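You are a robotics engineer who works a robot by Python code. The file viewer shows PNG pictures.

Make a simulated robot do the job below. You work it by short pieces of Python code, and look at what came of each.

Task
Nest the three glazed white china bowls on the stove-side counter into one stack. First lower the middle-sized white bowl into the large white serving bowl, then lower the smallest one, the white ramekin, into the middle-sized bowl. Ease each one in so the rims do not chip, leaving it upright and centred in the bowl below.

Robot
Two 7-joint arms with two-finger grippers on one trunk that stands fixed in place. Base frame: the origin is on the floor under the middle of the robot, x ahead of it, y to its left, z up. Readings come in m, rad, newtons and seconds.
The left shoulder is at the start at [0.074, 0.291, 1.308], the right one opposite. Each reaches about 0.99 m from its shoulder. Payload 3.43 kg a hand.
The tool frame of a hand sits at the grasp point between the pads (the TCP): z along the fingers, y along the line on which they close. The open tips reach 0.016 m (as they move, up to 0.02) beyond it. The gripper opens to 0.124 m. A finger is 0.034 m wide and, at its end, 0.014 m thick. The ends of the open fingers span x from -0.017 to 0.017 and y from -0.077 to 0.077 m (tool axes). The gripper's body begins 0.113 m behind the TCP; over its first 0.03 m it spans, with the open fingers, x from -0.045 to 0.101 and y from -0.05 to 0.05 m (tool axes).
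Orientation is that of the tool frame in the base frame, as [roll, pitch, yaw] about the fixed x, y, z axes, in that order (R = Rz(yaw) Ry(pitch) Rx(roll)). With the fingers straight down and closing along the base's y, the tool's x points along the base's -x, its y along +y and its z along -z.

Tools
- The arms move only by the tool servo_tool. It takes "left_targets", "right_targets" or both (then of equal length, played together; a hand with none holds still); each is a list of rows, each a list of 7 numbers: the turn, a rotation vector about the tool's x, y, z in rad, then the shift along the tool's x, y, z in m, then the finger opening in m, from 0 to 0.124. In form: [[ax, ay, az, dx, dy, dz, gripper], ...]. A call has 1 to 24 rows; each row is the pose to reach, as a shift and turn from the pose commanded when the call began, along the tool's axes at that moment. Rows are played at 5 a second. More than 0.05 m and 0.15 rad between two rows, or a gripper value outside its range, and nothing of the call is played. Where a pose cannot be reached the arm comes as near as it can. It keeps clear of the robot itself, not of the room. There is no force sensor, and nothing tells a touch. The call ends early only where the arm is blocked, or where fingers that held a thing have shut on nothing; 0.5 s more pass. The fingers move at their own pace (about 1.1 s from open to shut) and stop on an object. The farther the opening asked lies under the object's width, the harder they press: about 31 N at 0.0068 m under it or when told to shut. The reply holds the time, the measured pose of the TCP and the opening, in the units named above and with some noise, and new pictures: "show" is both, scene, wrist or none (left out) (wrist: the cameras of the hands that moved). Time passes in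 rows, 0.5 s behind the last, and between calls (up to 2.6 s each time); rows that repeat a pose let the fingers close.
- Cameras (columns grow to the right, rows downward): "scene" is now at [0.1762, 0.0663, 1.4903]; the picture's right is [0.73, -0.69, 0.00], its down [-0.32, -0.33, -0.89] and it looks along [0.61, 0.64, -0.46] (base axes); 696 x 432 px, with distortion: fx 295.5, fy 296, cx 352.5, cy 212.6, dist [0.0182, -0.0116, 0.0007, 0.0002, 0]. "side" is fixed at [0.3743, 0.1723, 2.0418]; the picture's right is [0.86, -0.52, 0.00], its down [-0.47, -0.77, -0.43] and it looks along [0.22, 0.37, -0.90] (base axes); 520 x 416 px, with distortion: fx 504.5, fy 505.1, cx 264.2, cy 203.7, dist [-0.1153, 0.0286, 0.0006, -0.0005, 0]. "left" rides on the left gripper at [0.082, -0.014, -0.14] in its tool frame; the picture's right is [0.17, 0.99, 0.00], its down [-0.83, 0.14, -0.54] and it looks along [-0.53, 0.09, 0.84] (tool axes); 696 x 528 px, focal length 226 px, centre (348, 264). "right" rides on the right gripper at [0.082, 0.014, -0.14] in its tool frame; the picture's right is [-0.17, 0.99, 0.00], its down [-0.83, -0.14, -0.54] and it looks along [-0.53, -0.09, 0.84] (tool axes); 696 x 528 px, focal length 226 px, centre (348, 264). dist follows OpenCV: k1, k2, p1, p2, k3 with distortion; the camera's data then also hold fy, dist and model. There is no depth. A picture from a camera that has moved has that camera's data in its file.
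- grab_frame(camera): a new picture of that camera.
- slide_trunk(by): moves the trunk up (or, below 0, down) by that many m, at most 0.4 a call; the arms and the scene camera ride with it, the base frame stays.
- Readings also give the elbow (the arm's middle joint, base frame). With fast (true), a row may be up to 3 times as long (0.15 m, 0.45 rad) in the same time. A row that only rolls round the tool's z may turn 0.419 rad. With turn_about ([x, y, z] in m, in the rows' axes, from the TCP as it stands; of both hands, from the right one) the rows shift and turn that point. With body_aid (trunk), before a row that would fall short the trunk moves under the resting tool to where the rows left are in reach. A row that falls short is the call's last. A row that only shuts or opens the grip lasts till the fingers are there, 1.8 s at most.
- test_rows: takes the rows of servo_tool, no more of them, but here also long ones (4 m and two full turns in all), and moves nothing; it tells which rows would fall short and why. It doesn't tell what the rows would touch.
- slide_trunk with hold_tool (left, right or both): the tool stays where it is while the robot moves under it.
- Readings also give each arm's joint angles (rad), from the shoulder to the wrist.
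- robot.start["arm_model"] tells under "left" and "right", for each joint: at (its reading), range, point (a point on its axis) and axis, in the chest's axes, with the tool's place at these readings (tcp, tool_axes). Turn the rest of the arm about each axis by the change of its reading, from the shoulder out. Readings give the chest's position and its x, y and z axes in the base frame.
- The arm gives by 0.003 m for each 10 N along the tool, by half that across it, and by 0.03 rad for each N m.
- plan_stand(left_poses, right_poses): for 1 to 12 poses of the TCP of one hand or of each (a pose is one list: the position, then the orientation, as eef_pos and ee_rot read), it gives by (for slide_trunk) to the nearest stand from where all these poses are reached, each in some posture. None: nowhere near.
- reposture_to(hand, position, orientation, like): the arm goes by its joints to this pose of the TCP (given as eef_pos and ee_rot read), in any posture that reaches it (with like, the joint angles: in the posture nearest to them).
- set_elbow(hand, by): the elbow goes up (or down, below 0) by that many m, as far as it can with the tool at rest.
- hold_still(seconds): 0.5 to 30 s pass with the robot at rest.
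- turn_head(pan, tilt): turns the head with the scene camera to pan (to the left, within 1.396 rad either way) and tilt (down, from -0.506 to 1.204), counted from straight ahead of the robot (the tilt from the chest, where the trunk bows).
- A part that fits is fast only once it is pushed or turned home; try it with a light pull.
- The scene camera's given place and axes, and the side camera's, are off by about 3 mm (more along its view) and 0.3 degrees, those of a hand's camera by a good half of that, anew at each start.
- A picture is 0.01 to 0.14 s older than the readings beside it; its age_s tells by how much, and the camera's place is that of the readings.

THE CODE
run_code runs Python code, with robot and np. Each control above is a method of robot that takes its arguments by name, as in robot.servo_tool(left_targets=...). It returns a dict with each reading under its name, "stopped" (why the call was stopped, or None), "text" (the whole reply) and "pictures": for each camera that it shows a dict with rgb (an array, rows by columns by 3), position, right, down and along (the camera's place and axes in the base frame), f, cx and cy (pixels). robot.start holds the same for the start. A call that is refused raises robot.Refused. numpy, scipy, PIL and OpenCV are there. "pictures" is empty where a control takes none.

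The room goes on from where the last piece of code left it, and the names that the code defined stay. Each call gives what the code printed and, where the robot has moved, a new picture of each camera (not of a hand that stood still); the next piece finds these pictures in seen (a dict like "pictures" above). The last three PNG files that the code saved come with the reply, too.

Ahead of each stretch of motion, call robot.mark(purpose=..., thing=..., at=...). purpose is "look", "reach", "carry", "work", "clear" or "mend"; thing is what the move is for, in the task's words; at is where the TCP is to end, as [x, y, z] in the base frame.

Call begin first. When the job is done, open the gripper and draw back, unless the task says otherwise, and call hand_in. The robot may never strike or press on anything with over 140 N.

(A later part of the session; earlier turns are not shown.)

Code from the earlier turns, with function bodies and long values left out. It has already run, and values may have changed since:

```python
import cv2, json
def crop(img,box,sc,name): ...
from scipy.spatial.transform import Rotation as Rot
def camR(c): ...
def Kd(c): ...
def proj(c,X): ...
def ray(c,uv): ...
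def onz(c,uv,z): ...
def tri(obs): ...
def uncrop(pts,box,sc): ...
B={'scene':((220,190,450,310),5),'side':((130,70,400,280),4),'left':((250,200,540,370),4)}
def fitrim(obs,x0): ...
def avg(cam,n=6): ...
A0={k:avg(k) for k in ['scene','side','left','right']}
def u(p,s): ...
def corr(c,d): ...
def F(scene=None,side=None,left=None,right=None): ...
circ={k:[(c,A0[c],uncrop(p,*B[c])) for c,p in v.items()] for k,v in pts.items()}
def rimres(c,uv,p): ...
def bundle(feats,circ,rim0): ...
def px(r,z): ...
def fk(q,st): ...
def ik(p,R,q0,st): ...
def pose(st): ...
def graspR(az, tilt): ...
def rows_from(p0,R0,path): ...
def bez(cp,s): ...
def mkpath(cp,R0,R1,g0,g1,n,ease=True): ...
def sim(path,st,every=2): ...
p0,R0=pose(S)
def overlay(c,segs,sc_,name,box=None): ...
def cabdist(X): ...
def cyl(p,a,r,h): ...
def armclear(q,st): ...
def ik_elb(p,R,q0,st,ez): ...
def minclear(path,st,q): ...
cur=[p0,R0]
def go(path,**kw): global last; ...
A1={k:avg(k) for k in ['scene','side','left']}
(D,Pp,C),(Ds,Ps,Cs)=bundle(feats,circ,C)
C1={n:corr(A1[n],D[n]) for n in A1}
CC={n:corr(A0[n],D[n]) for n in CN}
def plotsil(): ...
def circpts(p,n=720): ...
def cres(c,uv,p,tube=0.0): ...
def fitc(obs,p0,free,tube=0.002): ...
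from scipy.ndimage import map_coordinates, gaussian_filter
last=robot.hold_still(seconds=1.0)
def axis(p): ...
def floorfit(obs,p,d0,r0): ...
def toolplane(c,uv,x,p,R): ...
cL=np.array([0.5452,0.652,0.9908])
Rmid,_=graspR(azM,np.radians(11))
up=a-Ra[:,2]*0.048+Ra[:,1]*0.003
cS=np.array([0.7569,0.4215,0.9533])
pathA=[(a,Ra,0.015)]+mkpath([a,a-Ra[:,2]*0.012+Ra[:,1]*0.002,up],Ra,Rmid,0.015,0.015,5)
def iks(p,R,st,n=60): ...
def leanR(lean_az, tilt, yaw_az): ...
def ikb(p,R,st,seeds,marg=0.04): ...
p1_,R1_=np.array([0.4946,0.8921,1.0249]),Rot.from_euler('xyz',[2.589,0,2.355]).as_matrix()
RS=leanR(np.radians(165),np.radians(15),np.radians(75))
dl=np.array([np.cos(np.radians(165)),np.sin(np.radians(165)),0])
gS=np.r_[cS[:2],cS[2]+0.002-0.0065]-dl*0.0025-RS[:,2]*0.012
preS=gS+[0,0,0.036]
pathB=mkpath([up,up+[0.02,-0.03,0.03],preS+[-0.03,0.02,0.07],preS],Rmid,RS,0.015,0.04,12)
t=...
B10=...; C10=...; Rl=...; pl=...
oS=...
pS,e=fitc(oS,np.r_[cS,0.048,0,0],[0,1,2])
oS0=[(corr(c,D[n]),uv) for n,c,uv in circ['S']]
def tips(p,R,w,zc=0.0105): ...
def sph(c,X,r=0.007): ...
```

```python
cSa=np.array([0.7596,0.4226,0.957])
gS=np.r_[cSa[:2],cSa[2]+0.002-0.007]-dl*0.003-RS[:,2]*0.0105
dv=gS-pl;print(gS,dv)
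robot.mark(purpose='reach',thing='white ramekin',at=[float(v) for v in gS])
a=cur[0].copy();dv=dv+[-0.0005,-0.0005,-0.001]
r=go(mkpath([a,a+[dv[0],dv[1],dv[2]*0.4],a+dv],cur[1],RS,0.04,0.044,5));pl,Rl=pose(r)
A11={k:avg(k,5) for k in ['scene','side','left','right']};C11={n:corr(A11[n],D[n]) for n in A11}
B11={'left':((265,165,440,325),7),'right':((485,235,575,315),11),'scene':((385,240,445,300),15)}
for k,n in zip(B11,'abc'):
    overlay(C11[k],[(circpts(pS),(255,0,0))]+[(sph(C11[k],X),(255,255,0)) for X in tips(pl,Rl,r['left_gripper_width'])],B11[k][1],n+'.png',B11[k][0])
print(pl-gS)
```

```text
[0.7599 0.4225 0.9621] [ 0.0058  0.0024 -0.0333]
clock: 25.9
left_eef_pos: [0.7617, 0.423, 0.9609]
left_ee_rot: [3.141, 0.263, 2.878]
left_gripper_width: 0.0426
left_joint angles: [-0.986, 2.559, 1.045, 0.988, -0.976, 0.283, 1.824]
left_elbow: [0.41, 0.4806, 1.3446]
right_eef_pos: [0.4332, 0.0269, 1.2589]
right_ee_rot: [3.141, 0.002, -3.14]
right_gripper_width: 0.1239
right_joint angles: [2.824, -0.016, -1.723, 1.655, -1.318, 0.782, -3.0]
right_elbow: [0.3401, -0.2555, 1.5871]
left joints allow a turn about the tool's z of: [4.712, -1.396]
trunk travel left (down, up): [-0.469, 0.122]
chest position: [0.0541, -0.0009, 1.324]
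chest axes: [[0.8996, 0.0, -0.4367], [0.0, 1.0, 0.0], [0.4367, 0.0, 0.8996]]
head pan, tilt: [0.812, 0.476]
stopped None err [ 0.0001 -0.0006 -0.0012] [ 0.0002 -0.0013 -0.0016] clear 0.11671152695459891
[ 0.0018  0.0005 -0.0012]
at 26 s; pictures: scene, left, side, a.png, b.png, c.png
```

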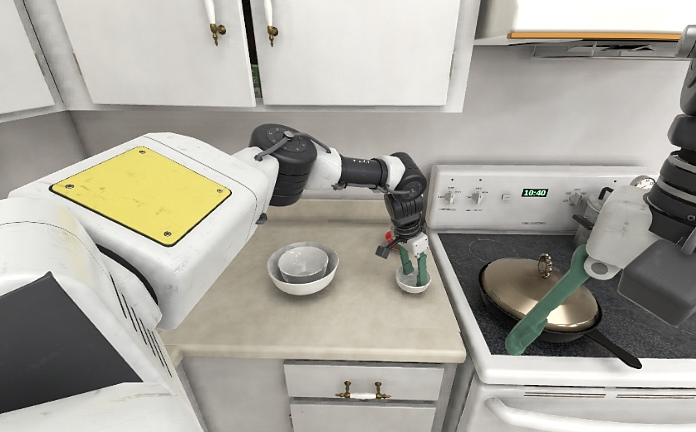

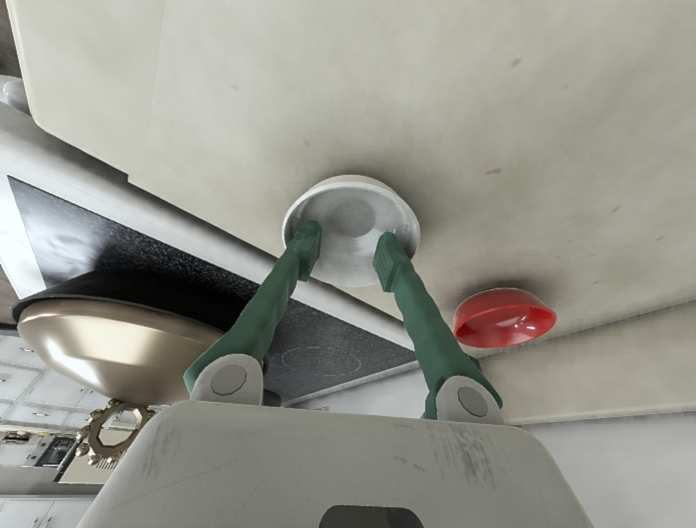

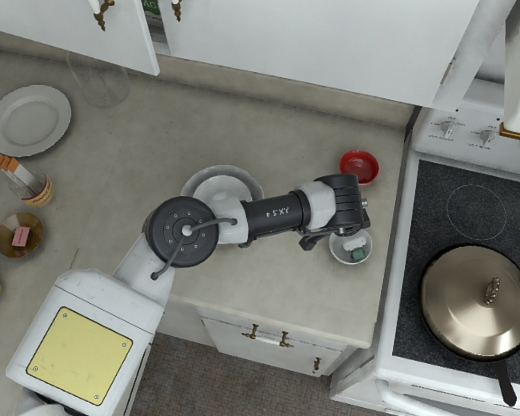

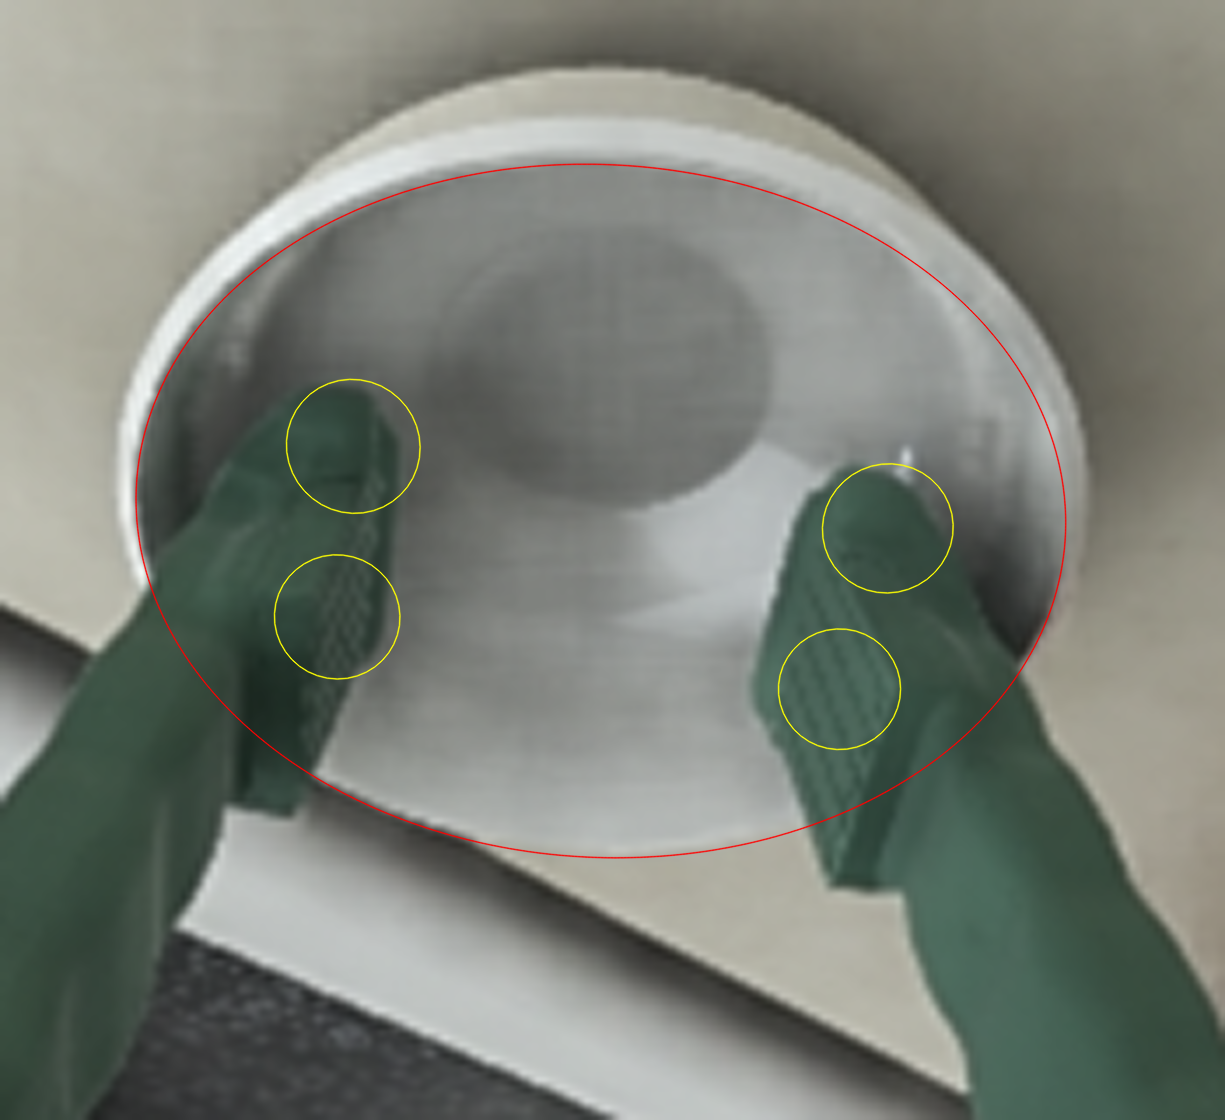

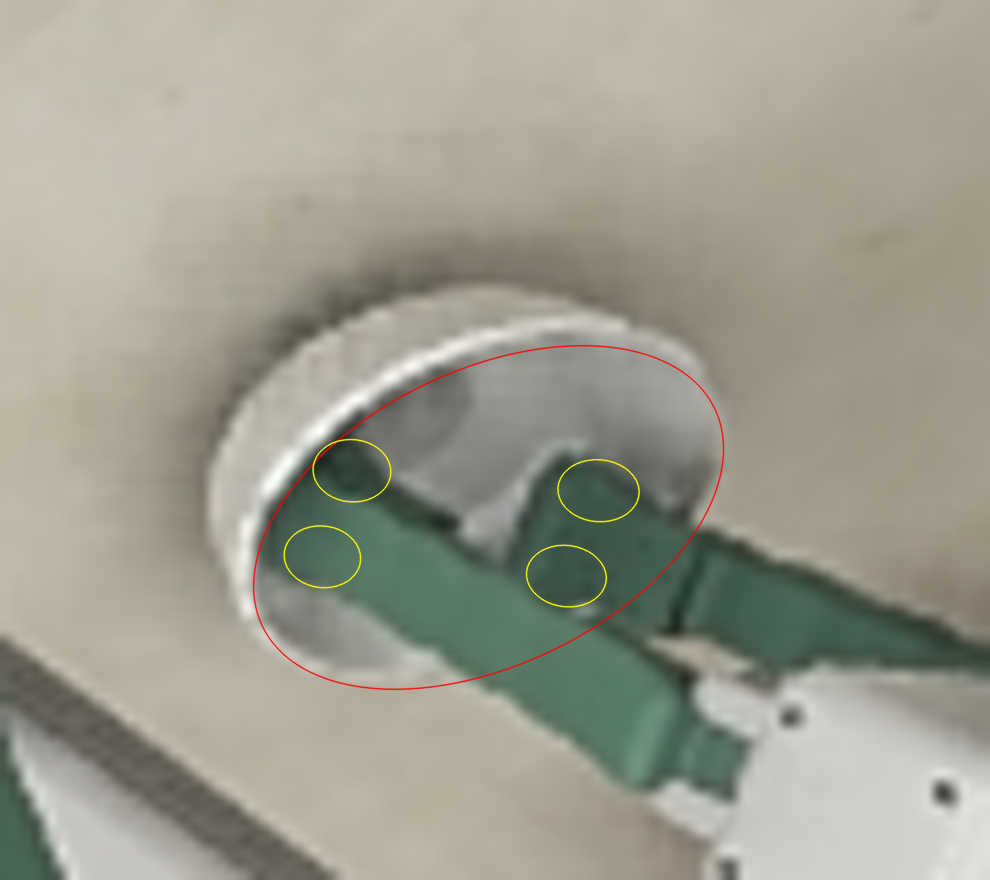

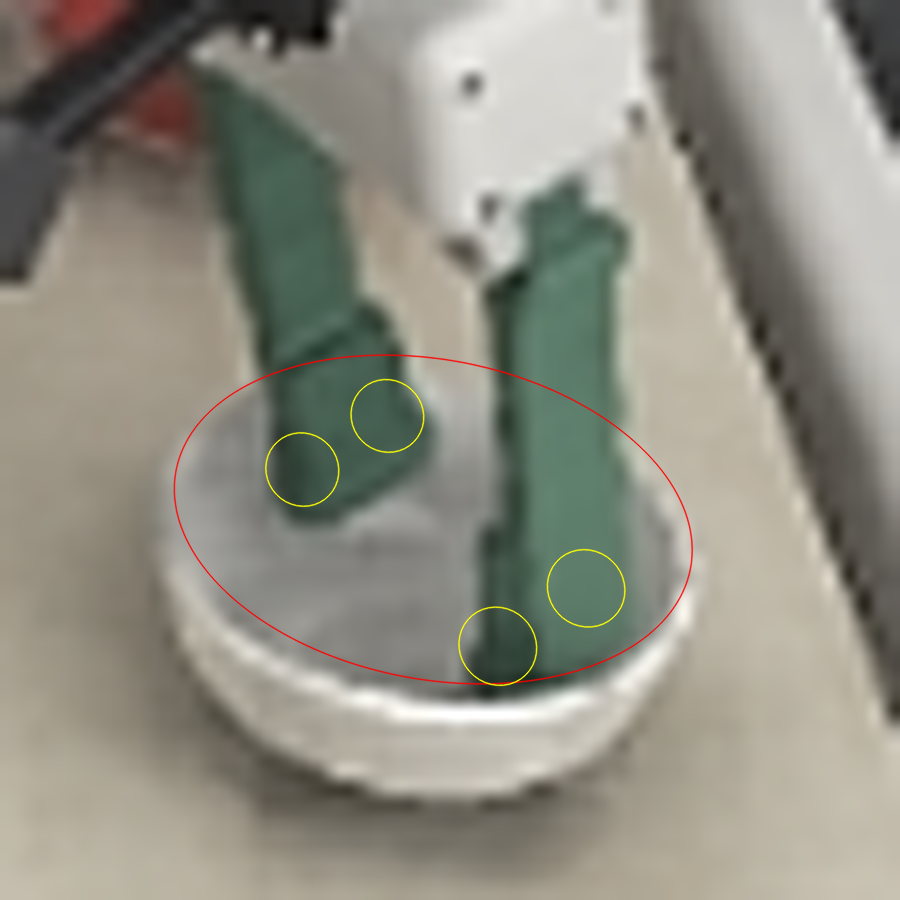

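```python
oS=[(C11['left'],uncrop([(135,580),(116,480),(135,375),(195,275),(300,188),(440,133),(590,115),(740,136),(880,190),(990,280),(1062,385),(1088,490),(1075,600),(1040,672),(740,845),(620,860),(480,843),(350,795)],*B11['left']))]
pS11,e=fitc(oS,pS,[0,1,2]);print(pS11,e)
tc=pl+Rl[:,2]*0.012;d=tc-pS11[:3];print('along -dl',-d@dl,'y',d@Rl[:,1]-0.0013,'depth',0.002-d[2])
sh=dl*(-d@dl-0.0032)-Rl[:,1]*(d@Rl[:,1]-0.0013);sh[2]=np.clip(0.002-d[2]-0.009,0,0.002);print(sh)
a=cur[0].copy()
r=go([(a+sh*0.8,RS,0.044),(a+sh,RS,0.048),(a+sh,RS,0.052),(a+sh,RS,0.060)]);pl,Rl=pose(r)
A12={k:avg(k,5) for k in ['scene','side','left','right']};C12={n:corr(A12[n],D[n]) for n in A12}
for k,n in zip(B11,'abc'):
    overlay(C12[k],[(circpts(pS11),(255,0,0))],B11[k][1],n+'.png',B11[k][0])
```

```text
[0.758  0.422  0.9566 0.048  0.     0.    ] 0.38
along -dl 0.00645338008841389 y 0.0006034579570648685 depth 0.009259345849247367
[-0.0033  0.0003  0.0003]
clock: 31.7
left_eef_pos: [0.7587, 0.4219, 0.9618]
left_ee_rot: [3.141, 0.264, 2.878]
left_gripper_width: 0.0543
left_joint angles: [-0.981, 2.548, 1.047, 1.011, -0.976, 0.272, 1.831]
left_elbow: [0.4073, 0.4843, 1.3468]
right_eef_pos: [0.4332, 0.027, 1.2589]
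right_ee_rot: [3.141, 0.002, -3.14]
right_gripper_width: 0.1239
right_joint angles: [2.824, -0.016, -1.724, 1.655, -1.318, 0.782, -3.0]
right_elbow: [0.3401, -0.2555, 1.5871]
left joints allow a turn about the tool's z of: [4.887, -1.396]
trunk travel left (down, up): [-0.469, 0.122]
chest position: [0.0541, -0.0009, 1.324]
chest axes: [[0.8996, 0.0, -0.4367], [0.0, 1.0, 0.0], [0.4367, 0.0, 0.8996]]
head pan, tilt: [0.812, 0.476]
stopped None err [ 0.0004 -0.0019 -0.0006] [-0.     -0.0023 -0.0016] clear 0.11742166072323632
at 32 s; pictures: scene, left, side, a.png, b.png, c.png
```

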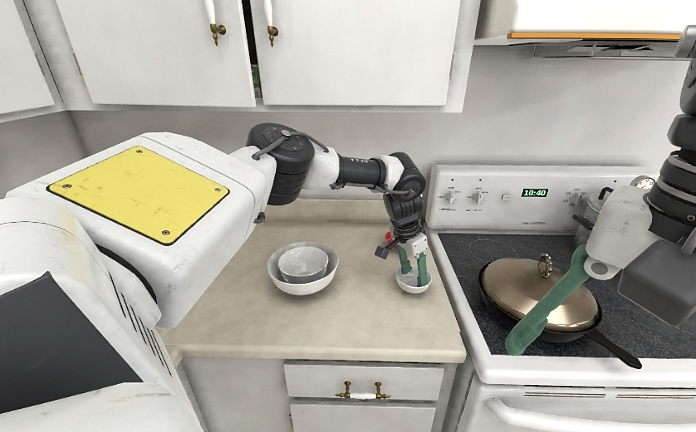

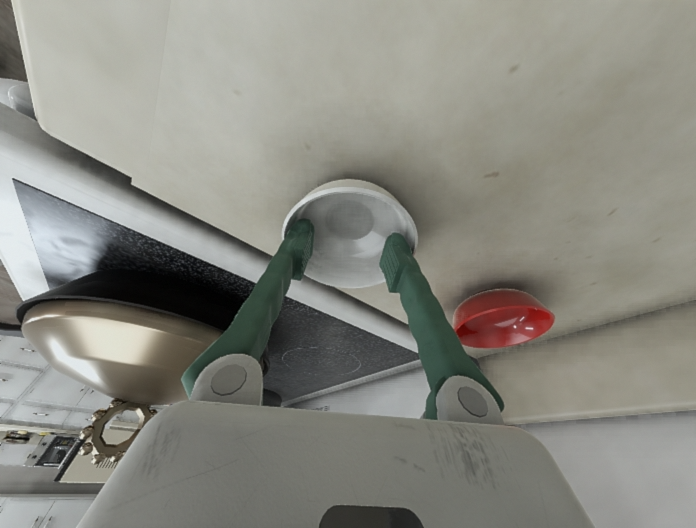

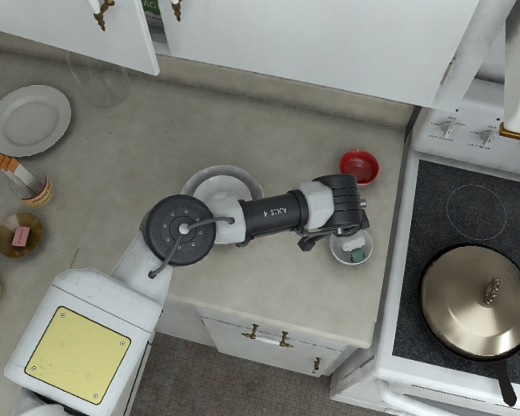

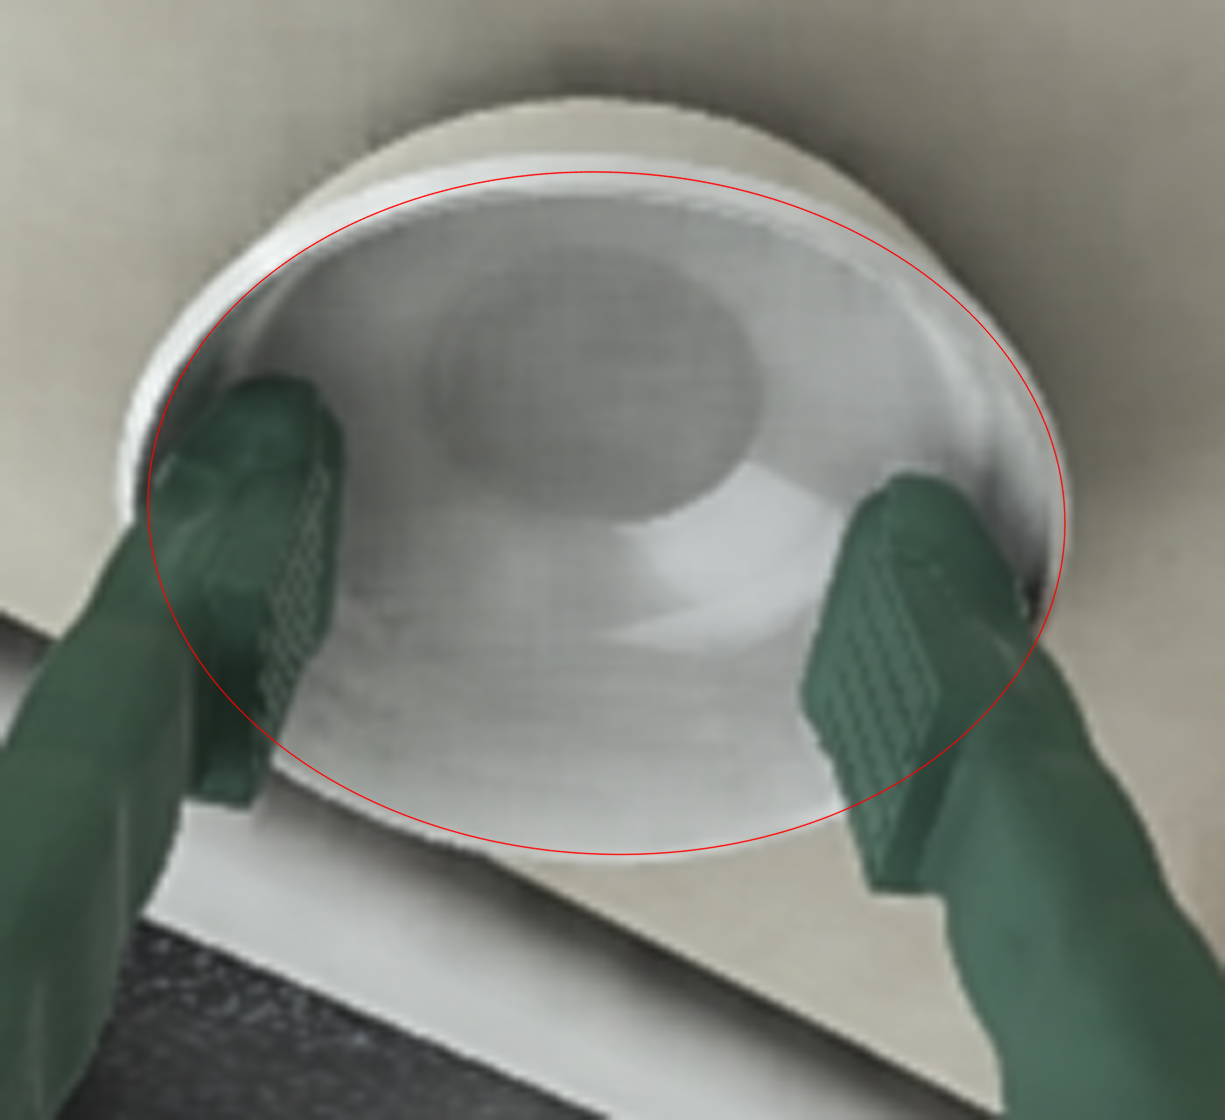

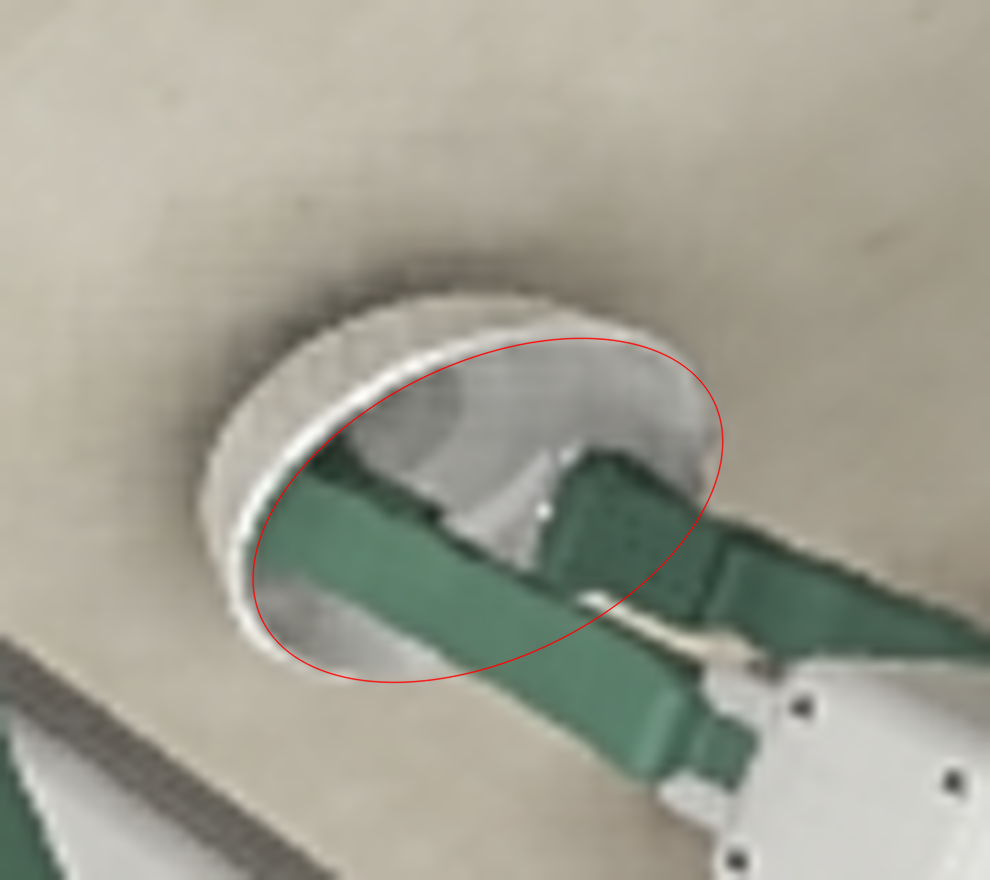

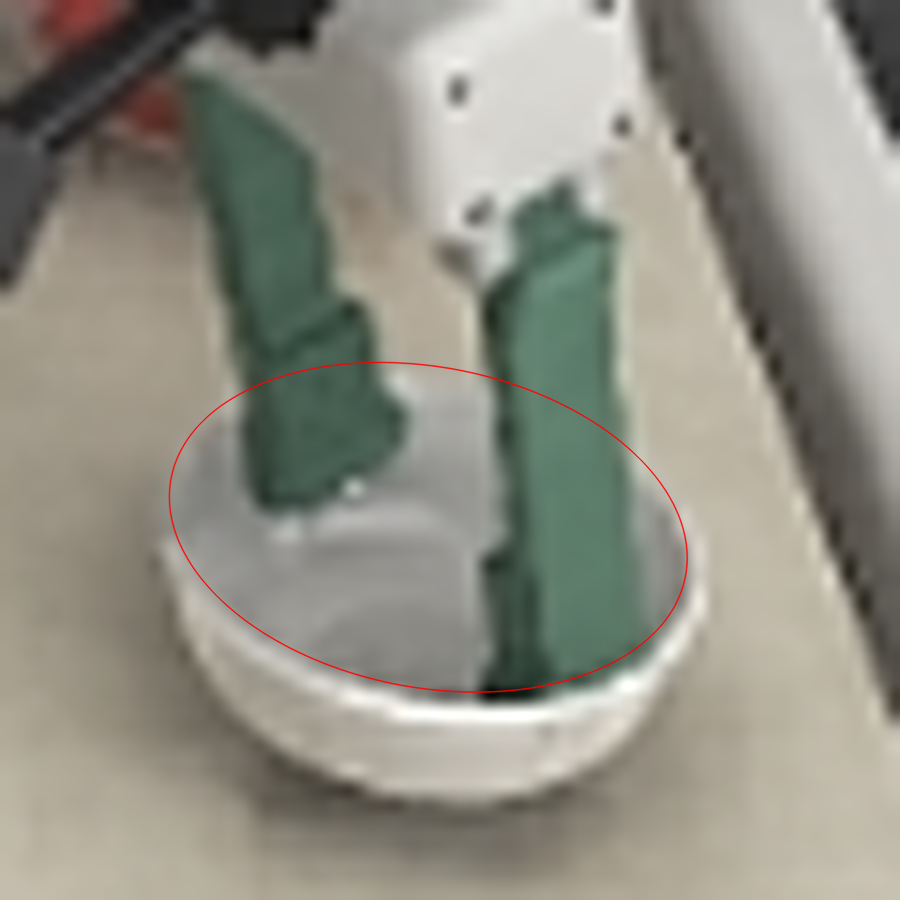

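```python
pGS,RGS=pl.copy(),Rl.copy()
robot.mark(purpose='carry',thing='white ramekin',at=[float(cL[0]),float(cL[1]),0.977])
a=cur[0].copy()
r=go([(a+[0,0,z],RS,0.060) for z in (0.002,0.005,0.009,0.012)]);pl,Rl=pose(r)
A13={k:avg(k,5) for k in ['scene','side','left','right']};C13={n:corr(A13[n],D[n]) for n in A13}
def inhand_shift(a,b,box=(305,175,400,245)):
    g=lambda c:cv2.GaussianBlur(cv2.cvtColor(c['rgb'],cv2.COLOR_RGB2GRAY).astype(np.float32),(0,0),0.8)
    A_,B_=g(a),g(b);out=[]
    for x0,x1,y0,y1 in [(340,360,183,198),(345,365,234,246)]:
        pa=np.gradient(A_[:,x0:x1].mean(1));pb=np.gradient(B_[:,x0:x1].mean(1));ys=np.arange(y0,y1)
        ds=np.arange(-5,5,0.05);out.append(ds[np.argmax([np.corrcoef(pa[ys],map_coordinates(pb,[ys+d],order=3))[0,1] for d in ds])])
    return np.round(out,2)
print(inhand_shift(A12['left'],A13['left']))
for k,n in zip(B11,'abc'):crop(A13[k]['rgb'],*B11[k],n+'.png')
```

```text
clock: 32.8
left_eef_pos: [0.7569, 0.4229, 0.9736]
left_ee_rot: [3.141, 0.264, 2.878]
left_gripper_width: 0.0543
left_joint angles: [-0.958, 2.541, 1.047, 1.028, -0.993, 0.274, 1.834]
left_elbow: [0.4038, 0.4835, 1.3544]
right_eef_pos: [0.4334, 0.027, 1.2589]
right_ee_rot: [3.141, 0.0, -3.14]
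right_gripper_width: 0.1239
right_joint angles: [2.824, -0.016, -1.724, 1.655, -1.318, 0.782, -3.0]
right_elbow: [0.3401, -0.2555, 1.5871]
left joints allow a turn about the tool's z of: [4.887, -1.396]
trunk travel left (down, up): [-0.469, 0.122]
chest position: [0.0543, -0.0009, 1.324]
chest axes: [[0.8995, 0.0, -0.4369], [0.0, 1.0, 0.0], [0.4369, 0.0, 0.8995]]
head pan, tilt: [0.812, 0.476]
stopped None err [-0.0014 -0.0009 -0.0008] [-0.     -0.0023 -0.0016] clear 0.11114636287120067
[0.05 0.05]
at 33 s; pictures: scene, left, side, a.png, b.png, c.png
```

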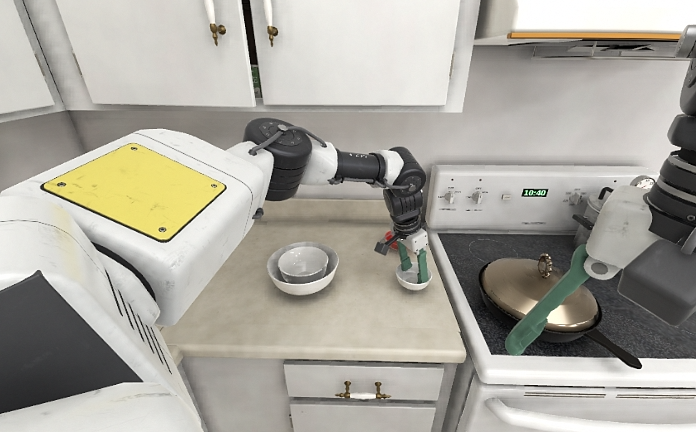

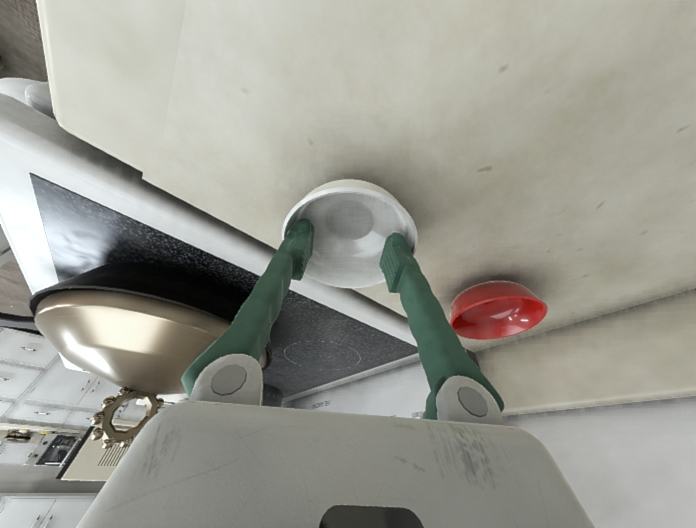

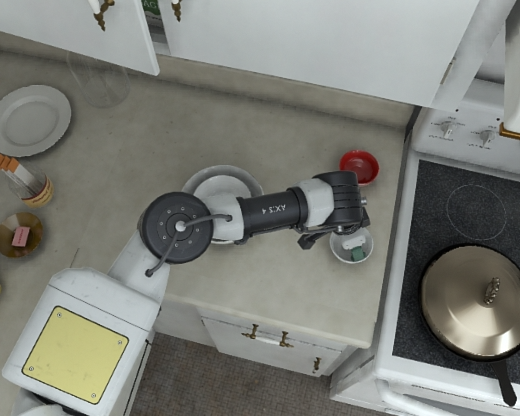

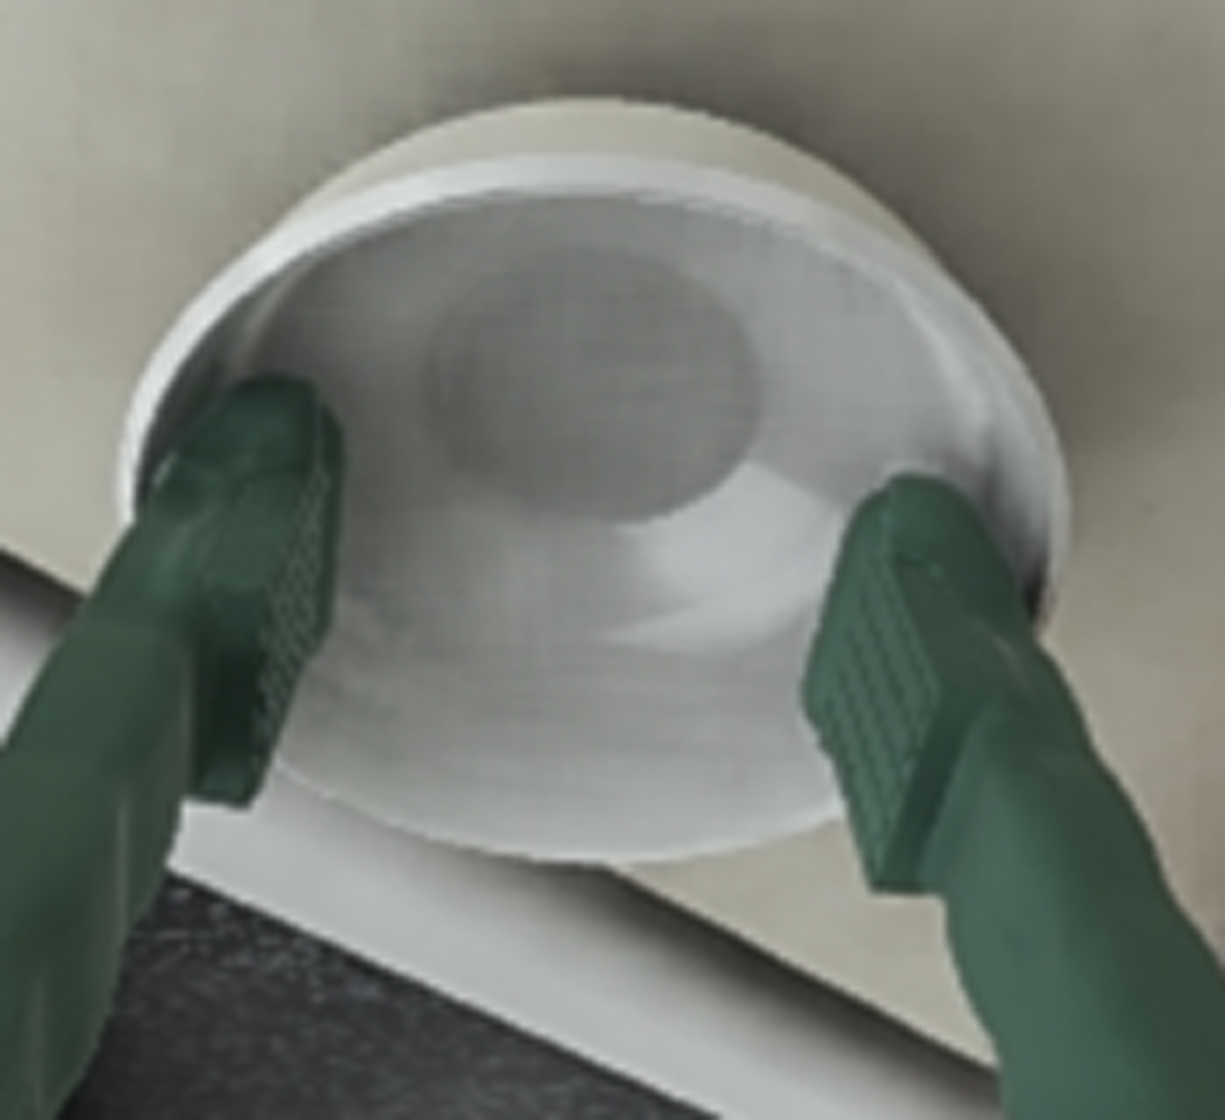

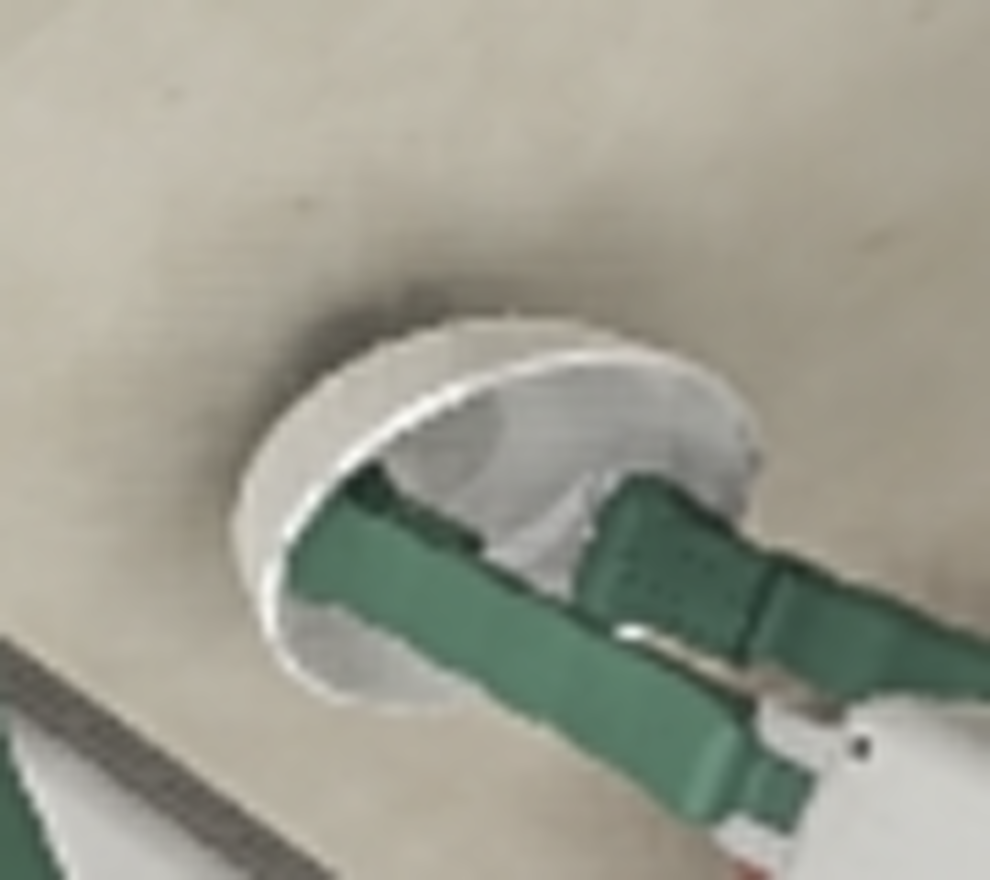

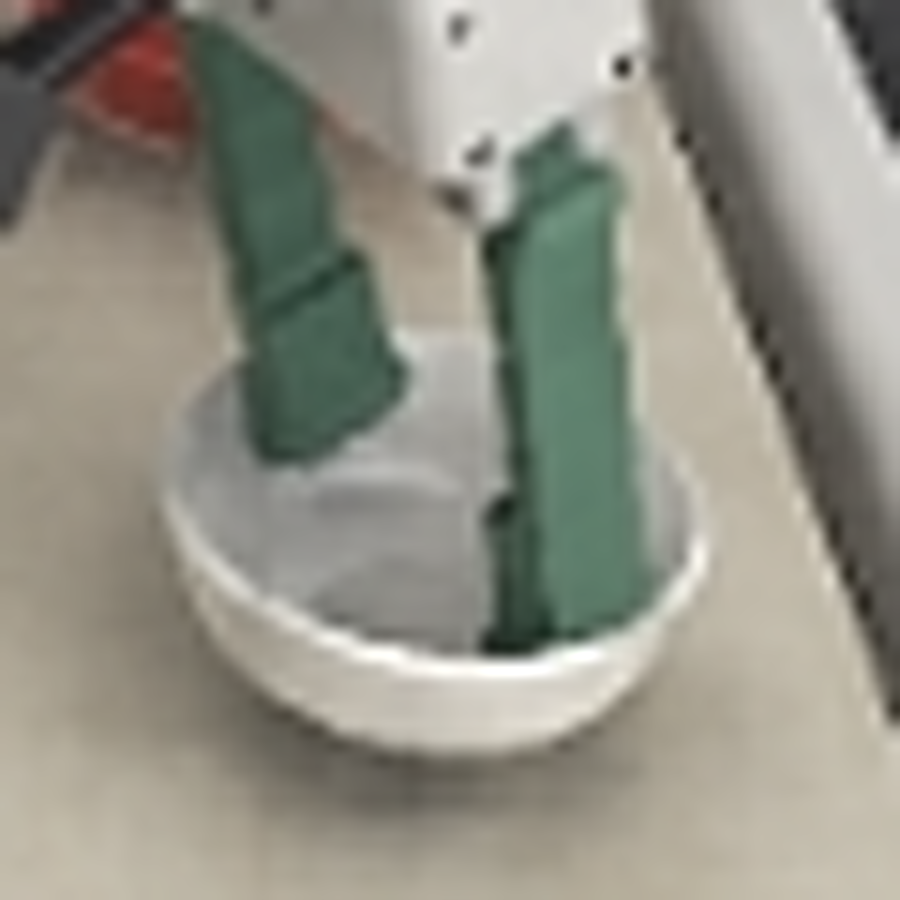

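```python
oS=[(C13['left'],uncrop([(119,515),(118,460),(140,380),(200,295),(300,218),(440,167),(590,152),(740,173),(870,224),(975,305),(1045,405),(1073,510),(1060,595),(820,822),(730,852),(620,865),(480,848),(360,807),(290,772)],*B11['left']))]
uvS=oS[0][1]
pS13,e=fitc(oS,pS11+[0,0,0.012,0,0,0],[0,1,2,4,5]);print(pS13,e,Rl.T@(pS13[:3]-pl))
Sin=Rl.T@(pS13[:3]-pl)
a=cur[0].copy()
for yw in (0,30):
    Re=Rot.from_rotvec([0,0,np.radians(yw)]).as_matrix()@RS
    end=np.array([0.547,0.652,1.052])-Re@Sin
    path=mkpath([a,a+[-0.01,0,0.09],end+[0.06,-0.11,0.04],end],RS,Re,0.06,0.06,18)
    mc=minclear(path,last,np.array(last['left_joint angles']))
    gap=min(np.hypot(max(np.linalg.norm(p[:2]-cL[:2])-0.15,0),max(p[2]-0.047-0.995,0)) for p,R,g in path)
    t=robot.test_rows(left_targets=rows_from(*cur,path+[(end-[0,0,0.085],Re,0.06)]))['text'];print(yw,mc,gap,t)
if mc[0]>0.04 and gap>0.012 and 'every' in t:
    r=go(path);pl,Rl=pose(r)
    A14={k:avg(k,5) for k in ['scene','side','left']};C14={n:corr(A14[n],D[n]) for n in A14}
    print(inhand_shift(A12['left'],A14['left']))
    B14={'left':((225,75,485,305),5),'side':((160,135,280,255),9),'scene':((250,205,350,305),11)}
    for k,n in zip(B14,'abc'):crop(A14[k]['rgb'],*B14[k],n+'.png')
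```

```text
[0.7564 0.4211 0.9684 0.048  0.0072 0.0197] 0.22 [ 0.0014 -0.0019  0.0051]
0 (np.float64(0.0099404520118492), np.float64(1.0895517969807011e-05), array([-0.5322,  1.8362,  0.966 ,  1.4442, -1.2923,  0.1869,  1.4477])) 0.015233797124722614 every row is in reach
30 (np.float64(0.04239680909417924), np.float64(1.3772326821431713e-05), array([-0.5772,  1.8335,  1.042 ,  1.5451, -1.3379,  0.0149,  2.0506])) 0.015233797124722614 every row is in reach
clock: 36.8
left_eef_pos: [0.5484, 0.6518, 1.055]
left_ee_rot: [-3.141, 0.263, -2.884]
left_gripper_width: 0.0547
left_joint angles: [-0.403, 1.869, 0.789, 1.573, -1.25, 0.068, 2.087]
left_elbow: [0.1906, 0.6505, 1.3859]
right_eef_pos: [0.4331, 0.0273, 1.259]
right_ee_rot: [3.141, 0.002, -3.14]
right_gripper_width: 0.1239
right_joint angles: [2.824, -0.016, -1.723, 1.655, -1.319, 0.782, -3.002]
right_elbow: [0.3401, -0.2555, 1.5871]
left joints allow a turn about the tool's z of: [5.585, -0.873]
trunk travel left (down, up): [-0.469, 0.122]
chest position: [0.0542, -0.0006, 1.3236]
chest axes: [[0.8993, -0.0001, -0.4373], [0.0, 1.0, -0.0002], [0.4373, 0.0002, 0.8993]]
head pan, tilt: [0.812, 0.476]
stopped None err [ 0.0019 -0.002  -0.0022] [-0.0002 -0.0013 -0.0044] clear 0.05246270117892196
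[ 0.3 -0. ]
at 37 s; pictures: scene, left, side, a.png, b.png, c.png
```

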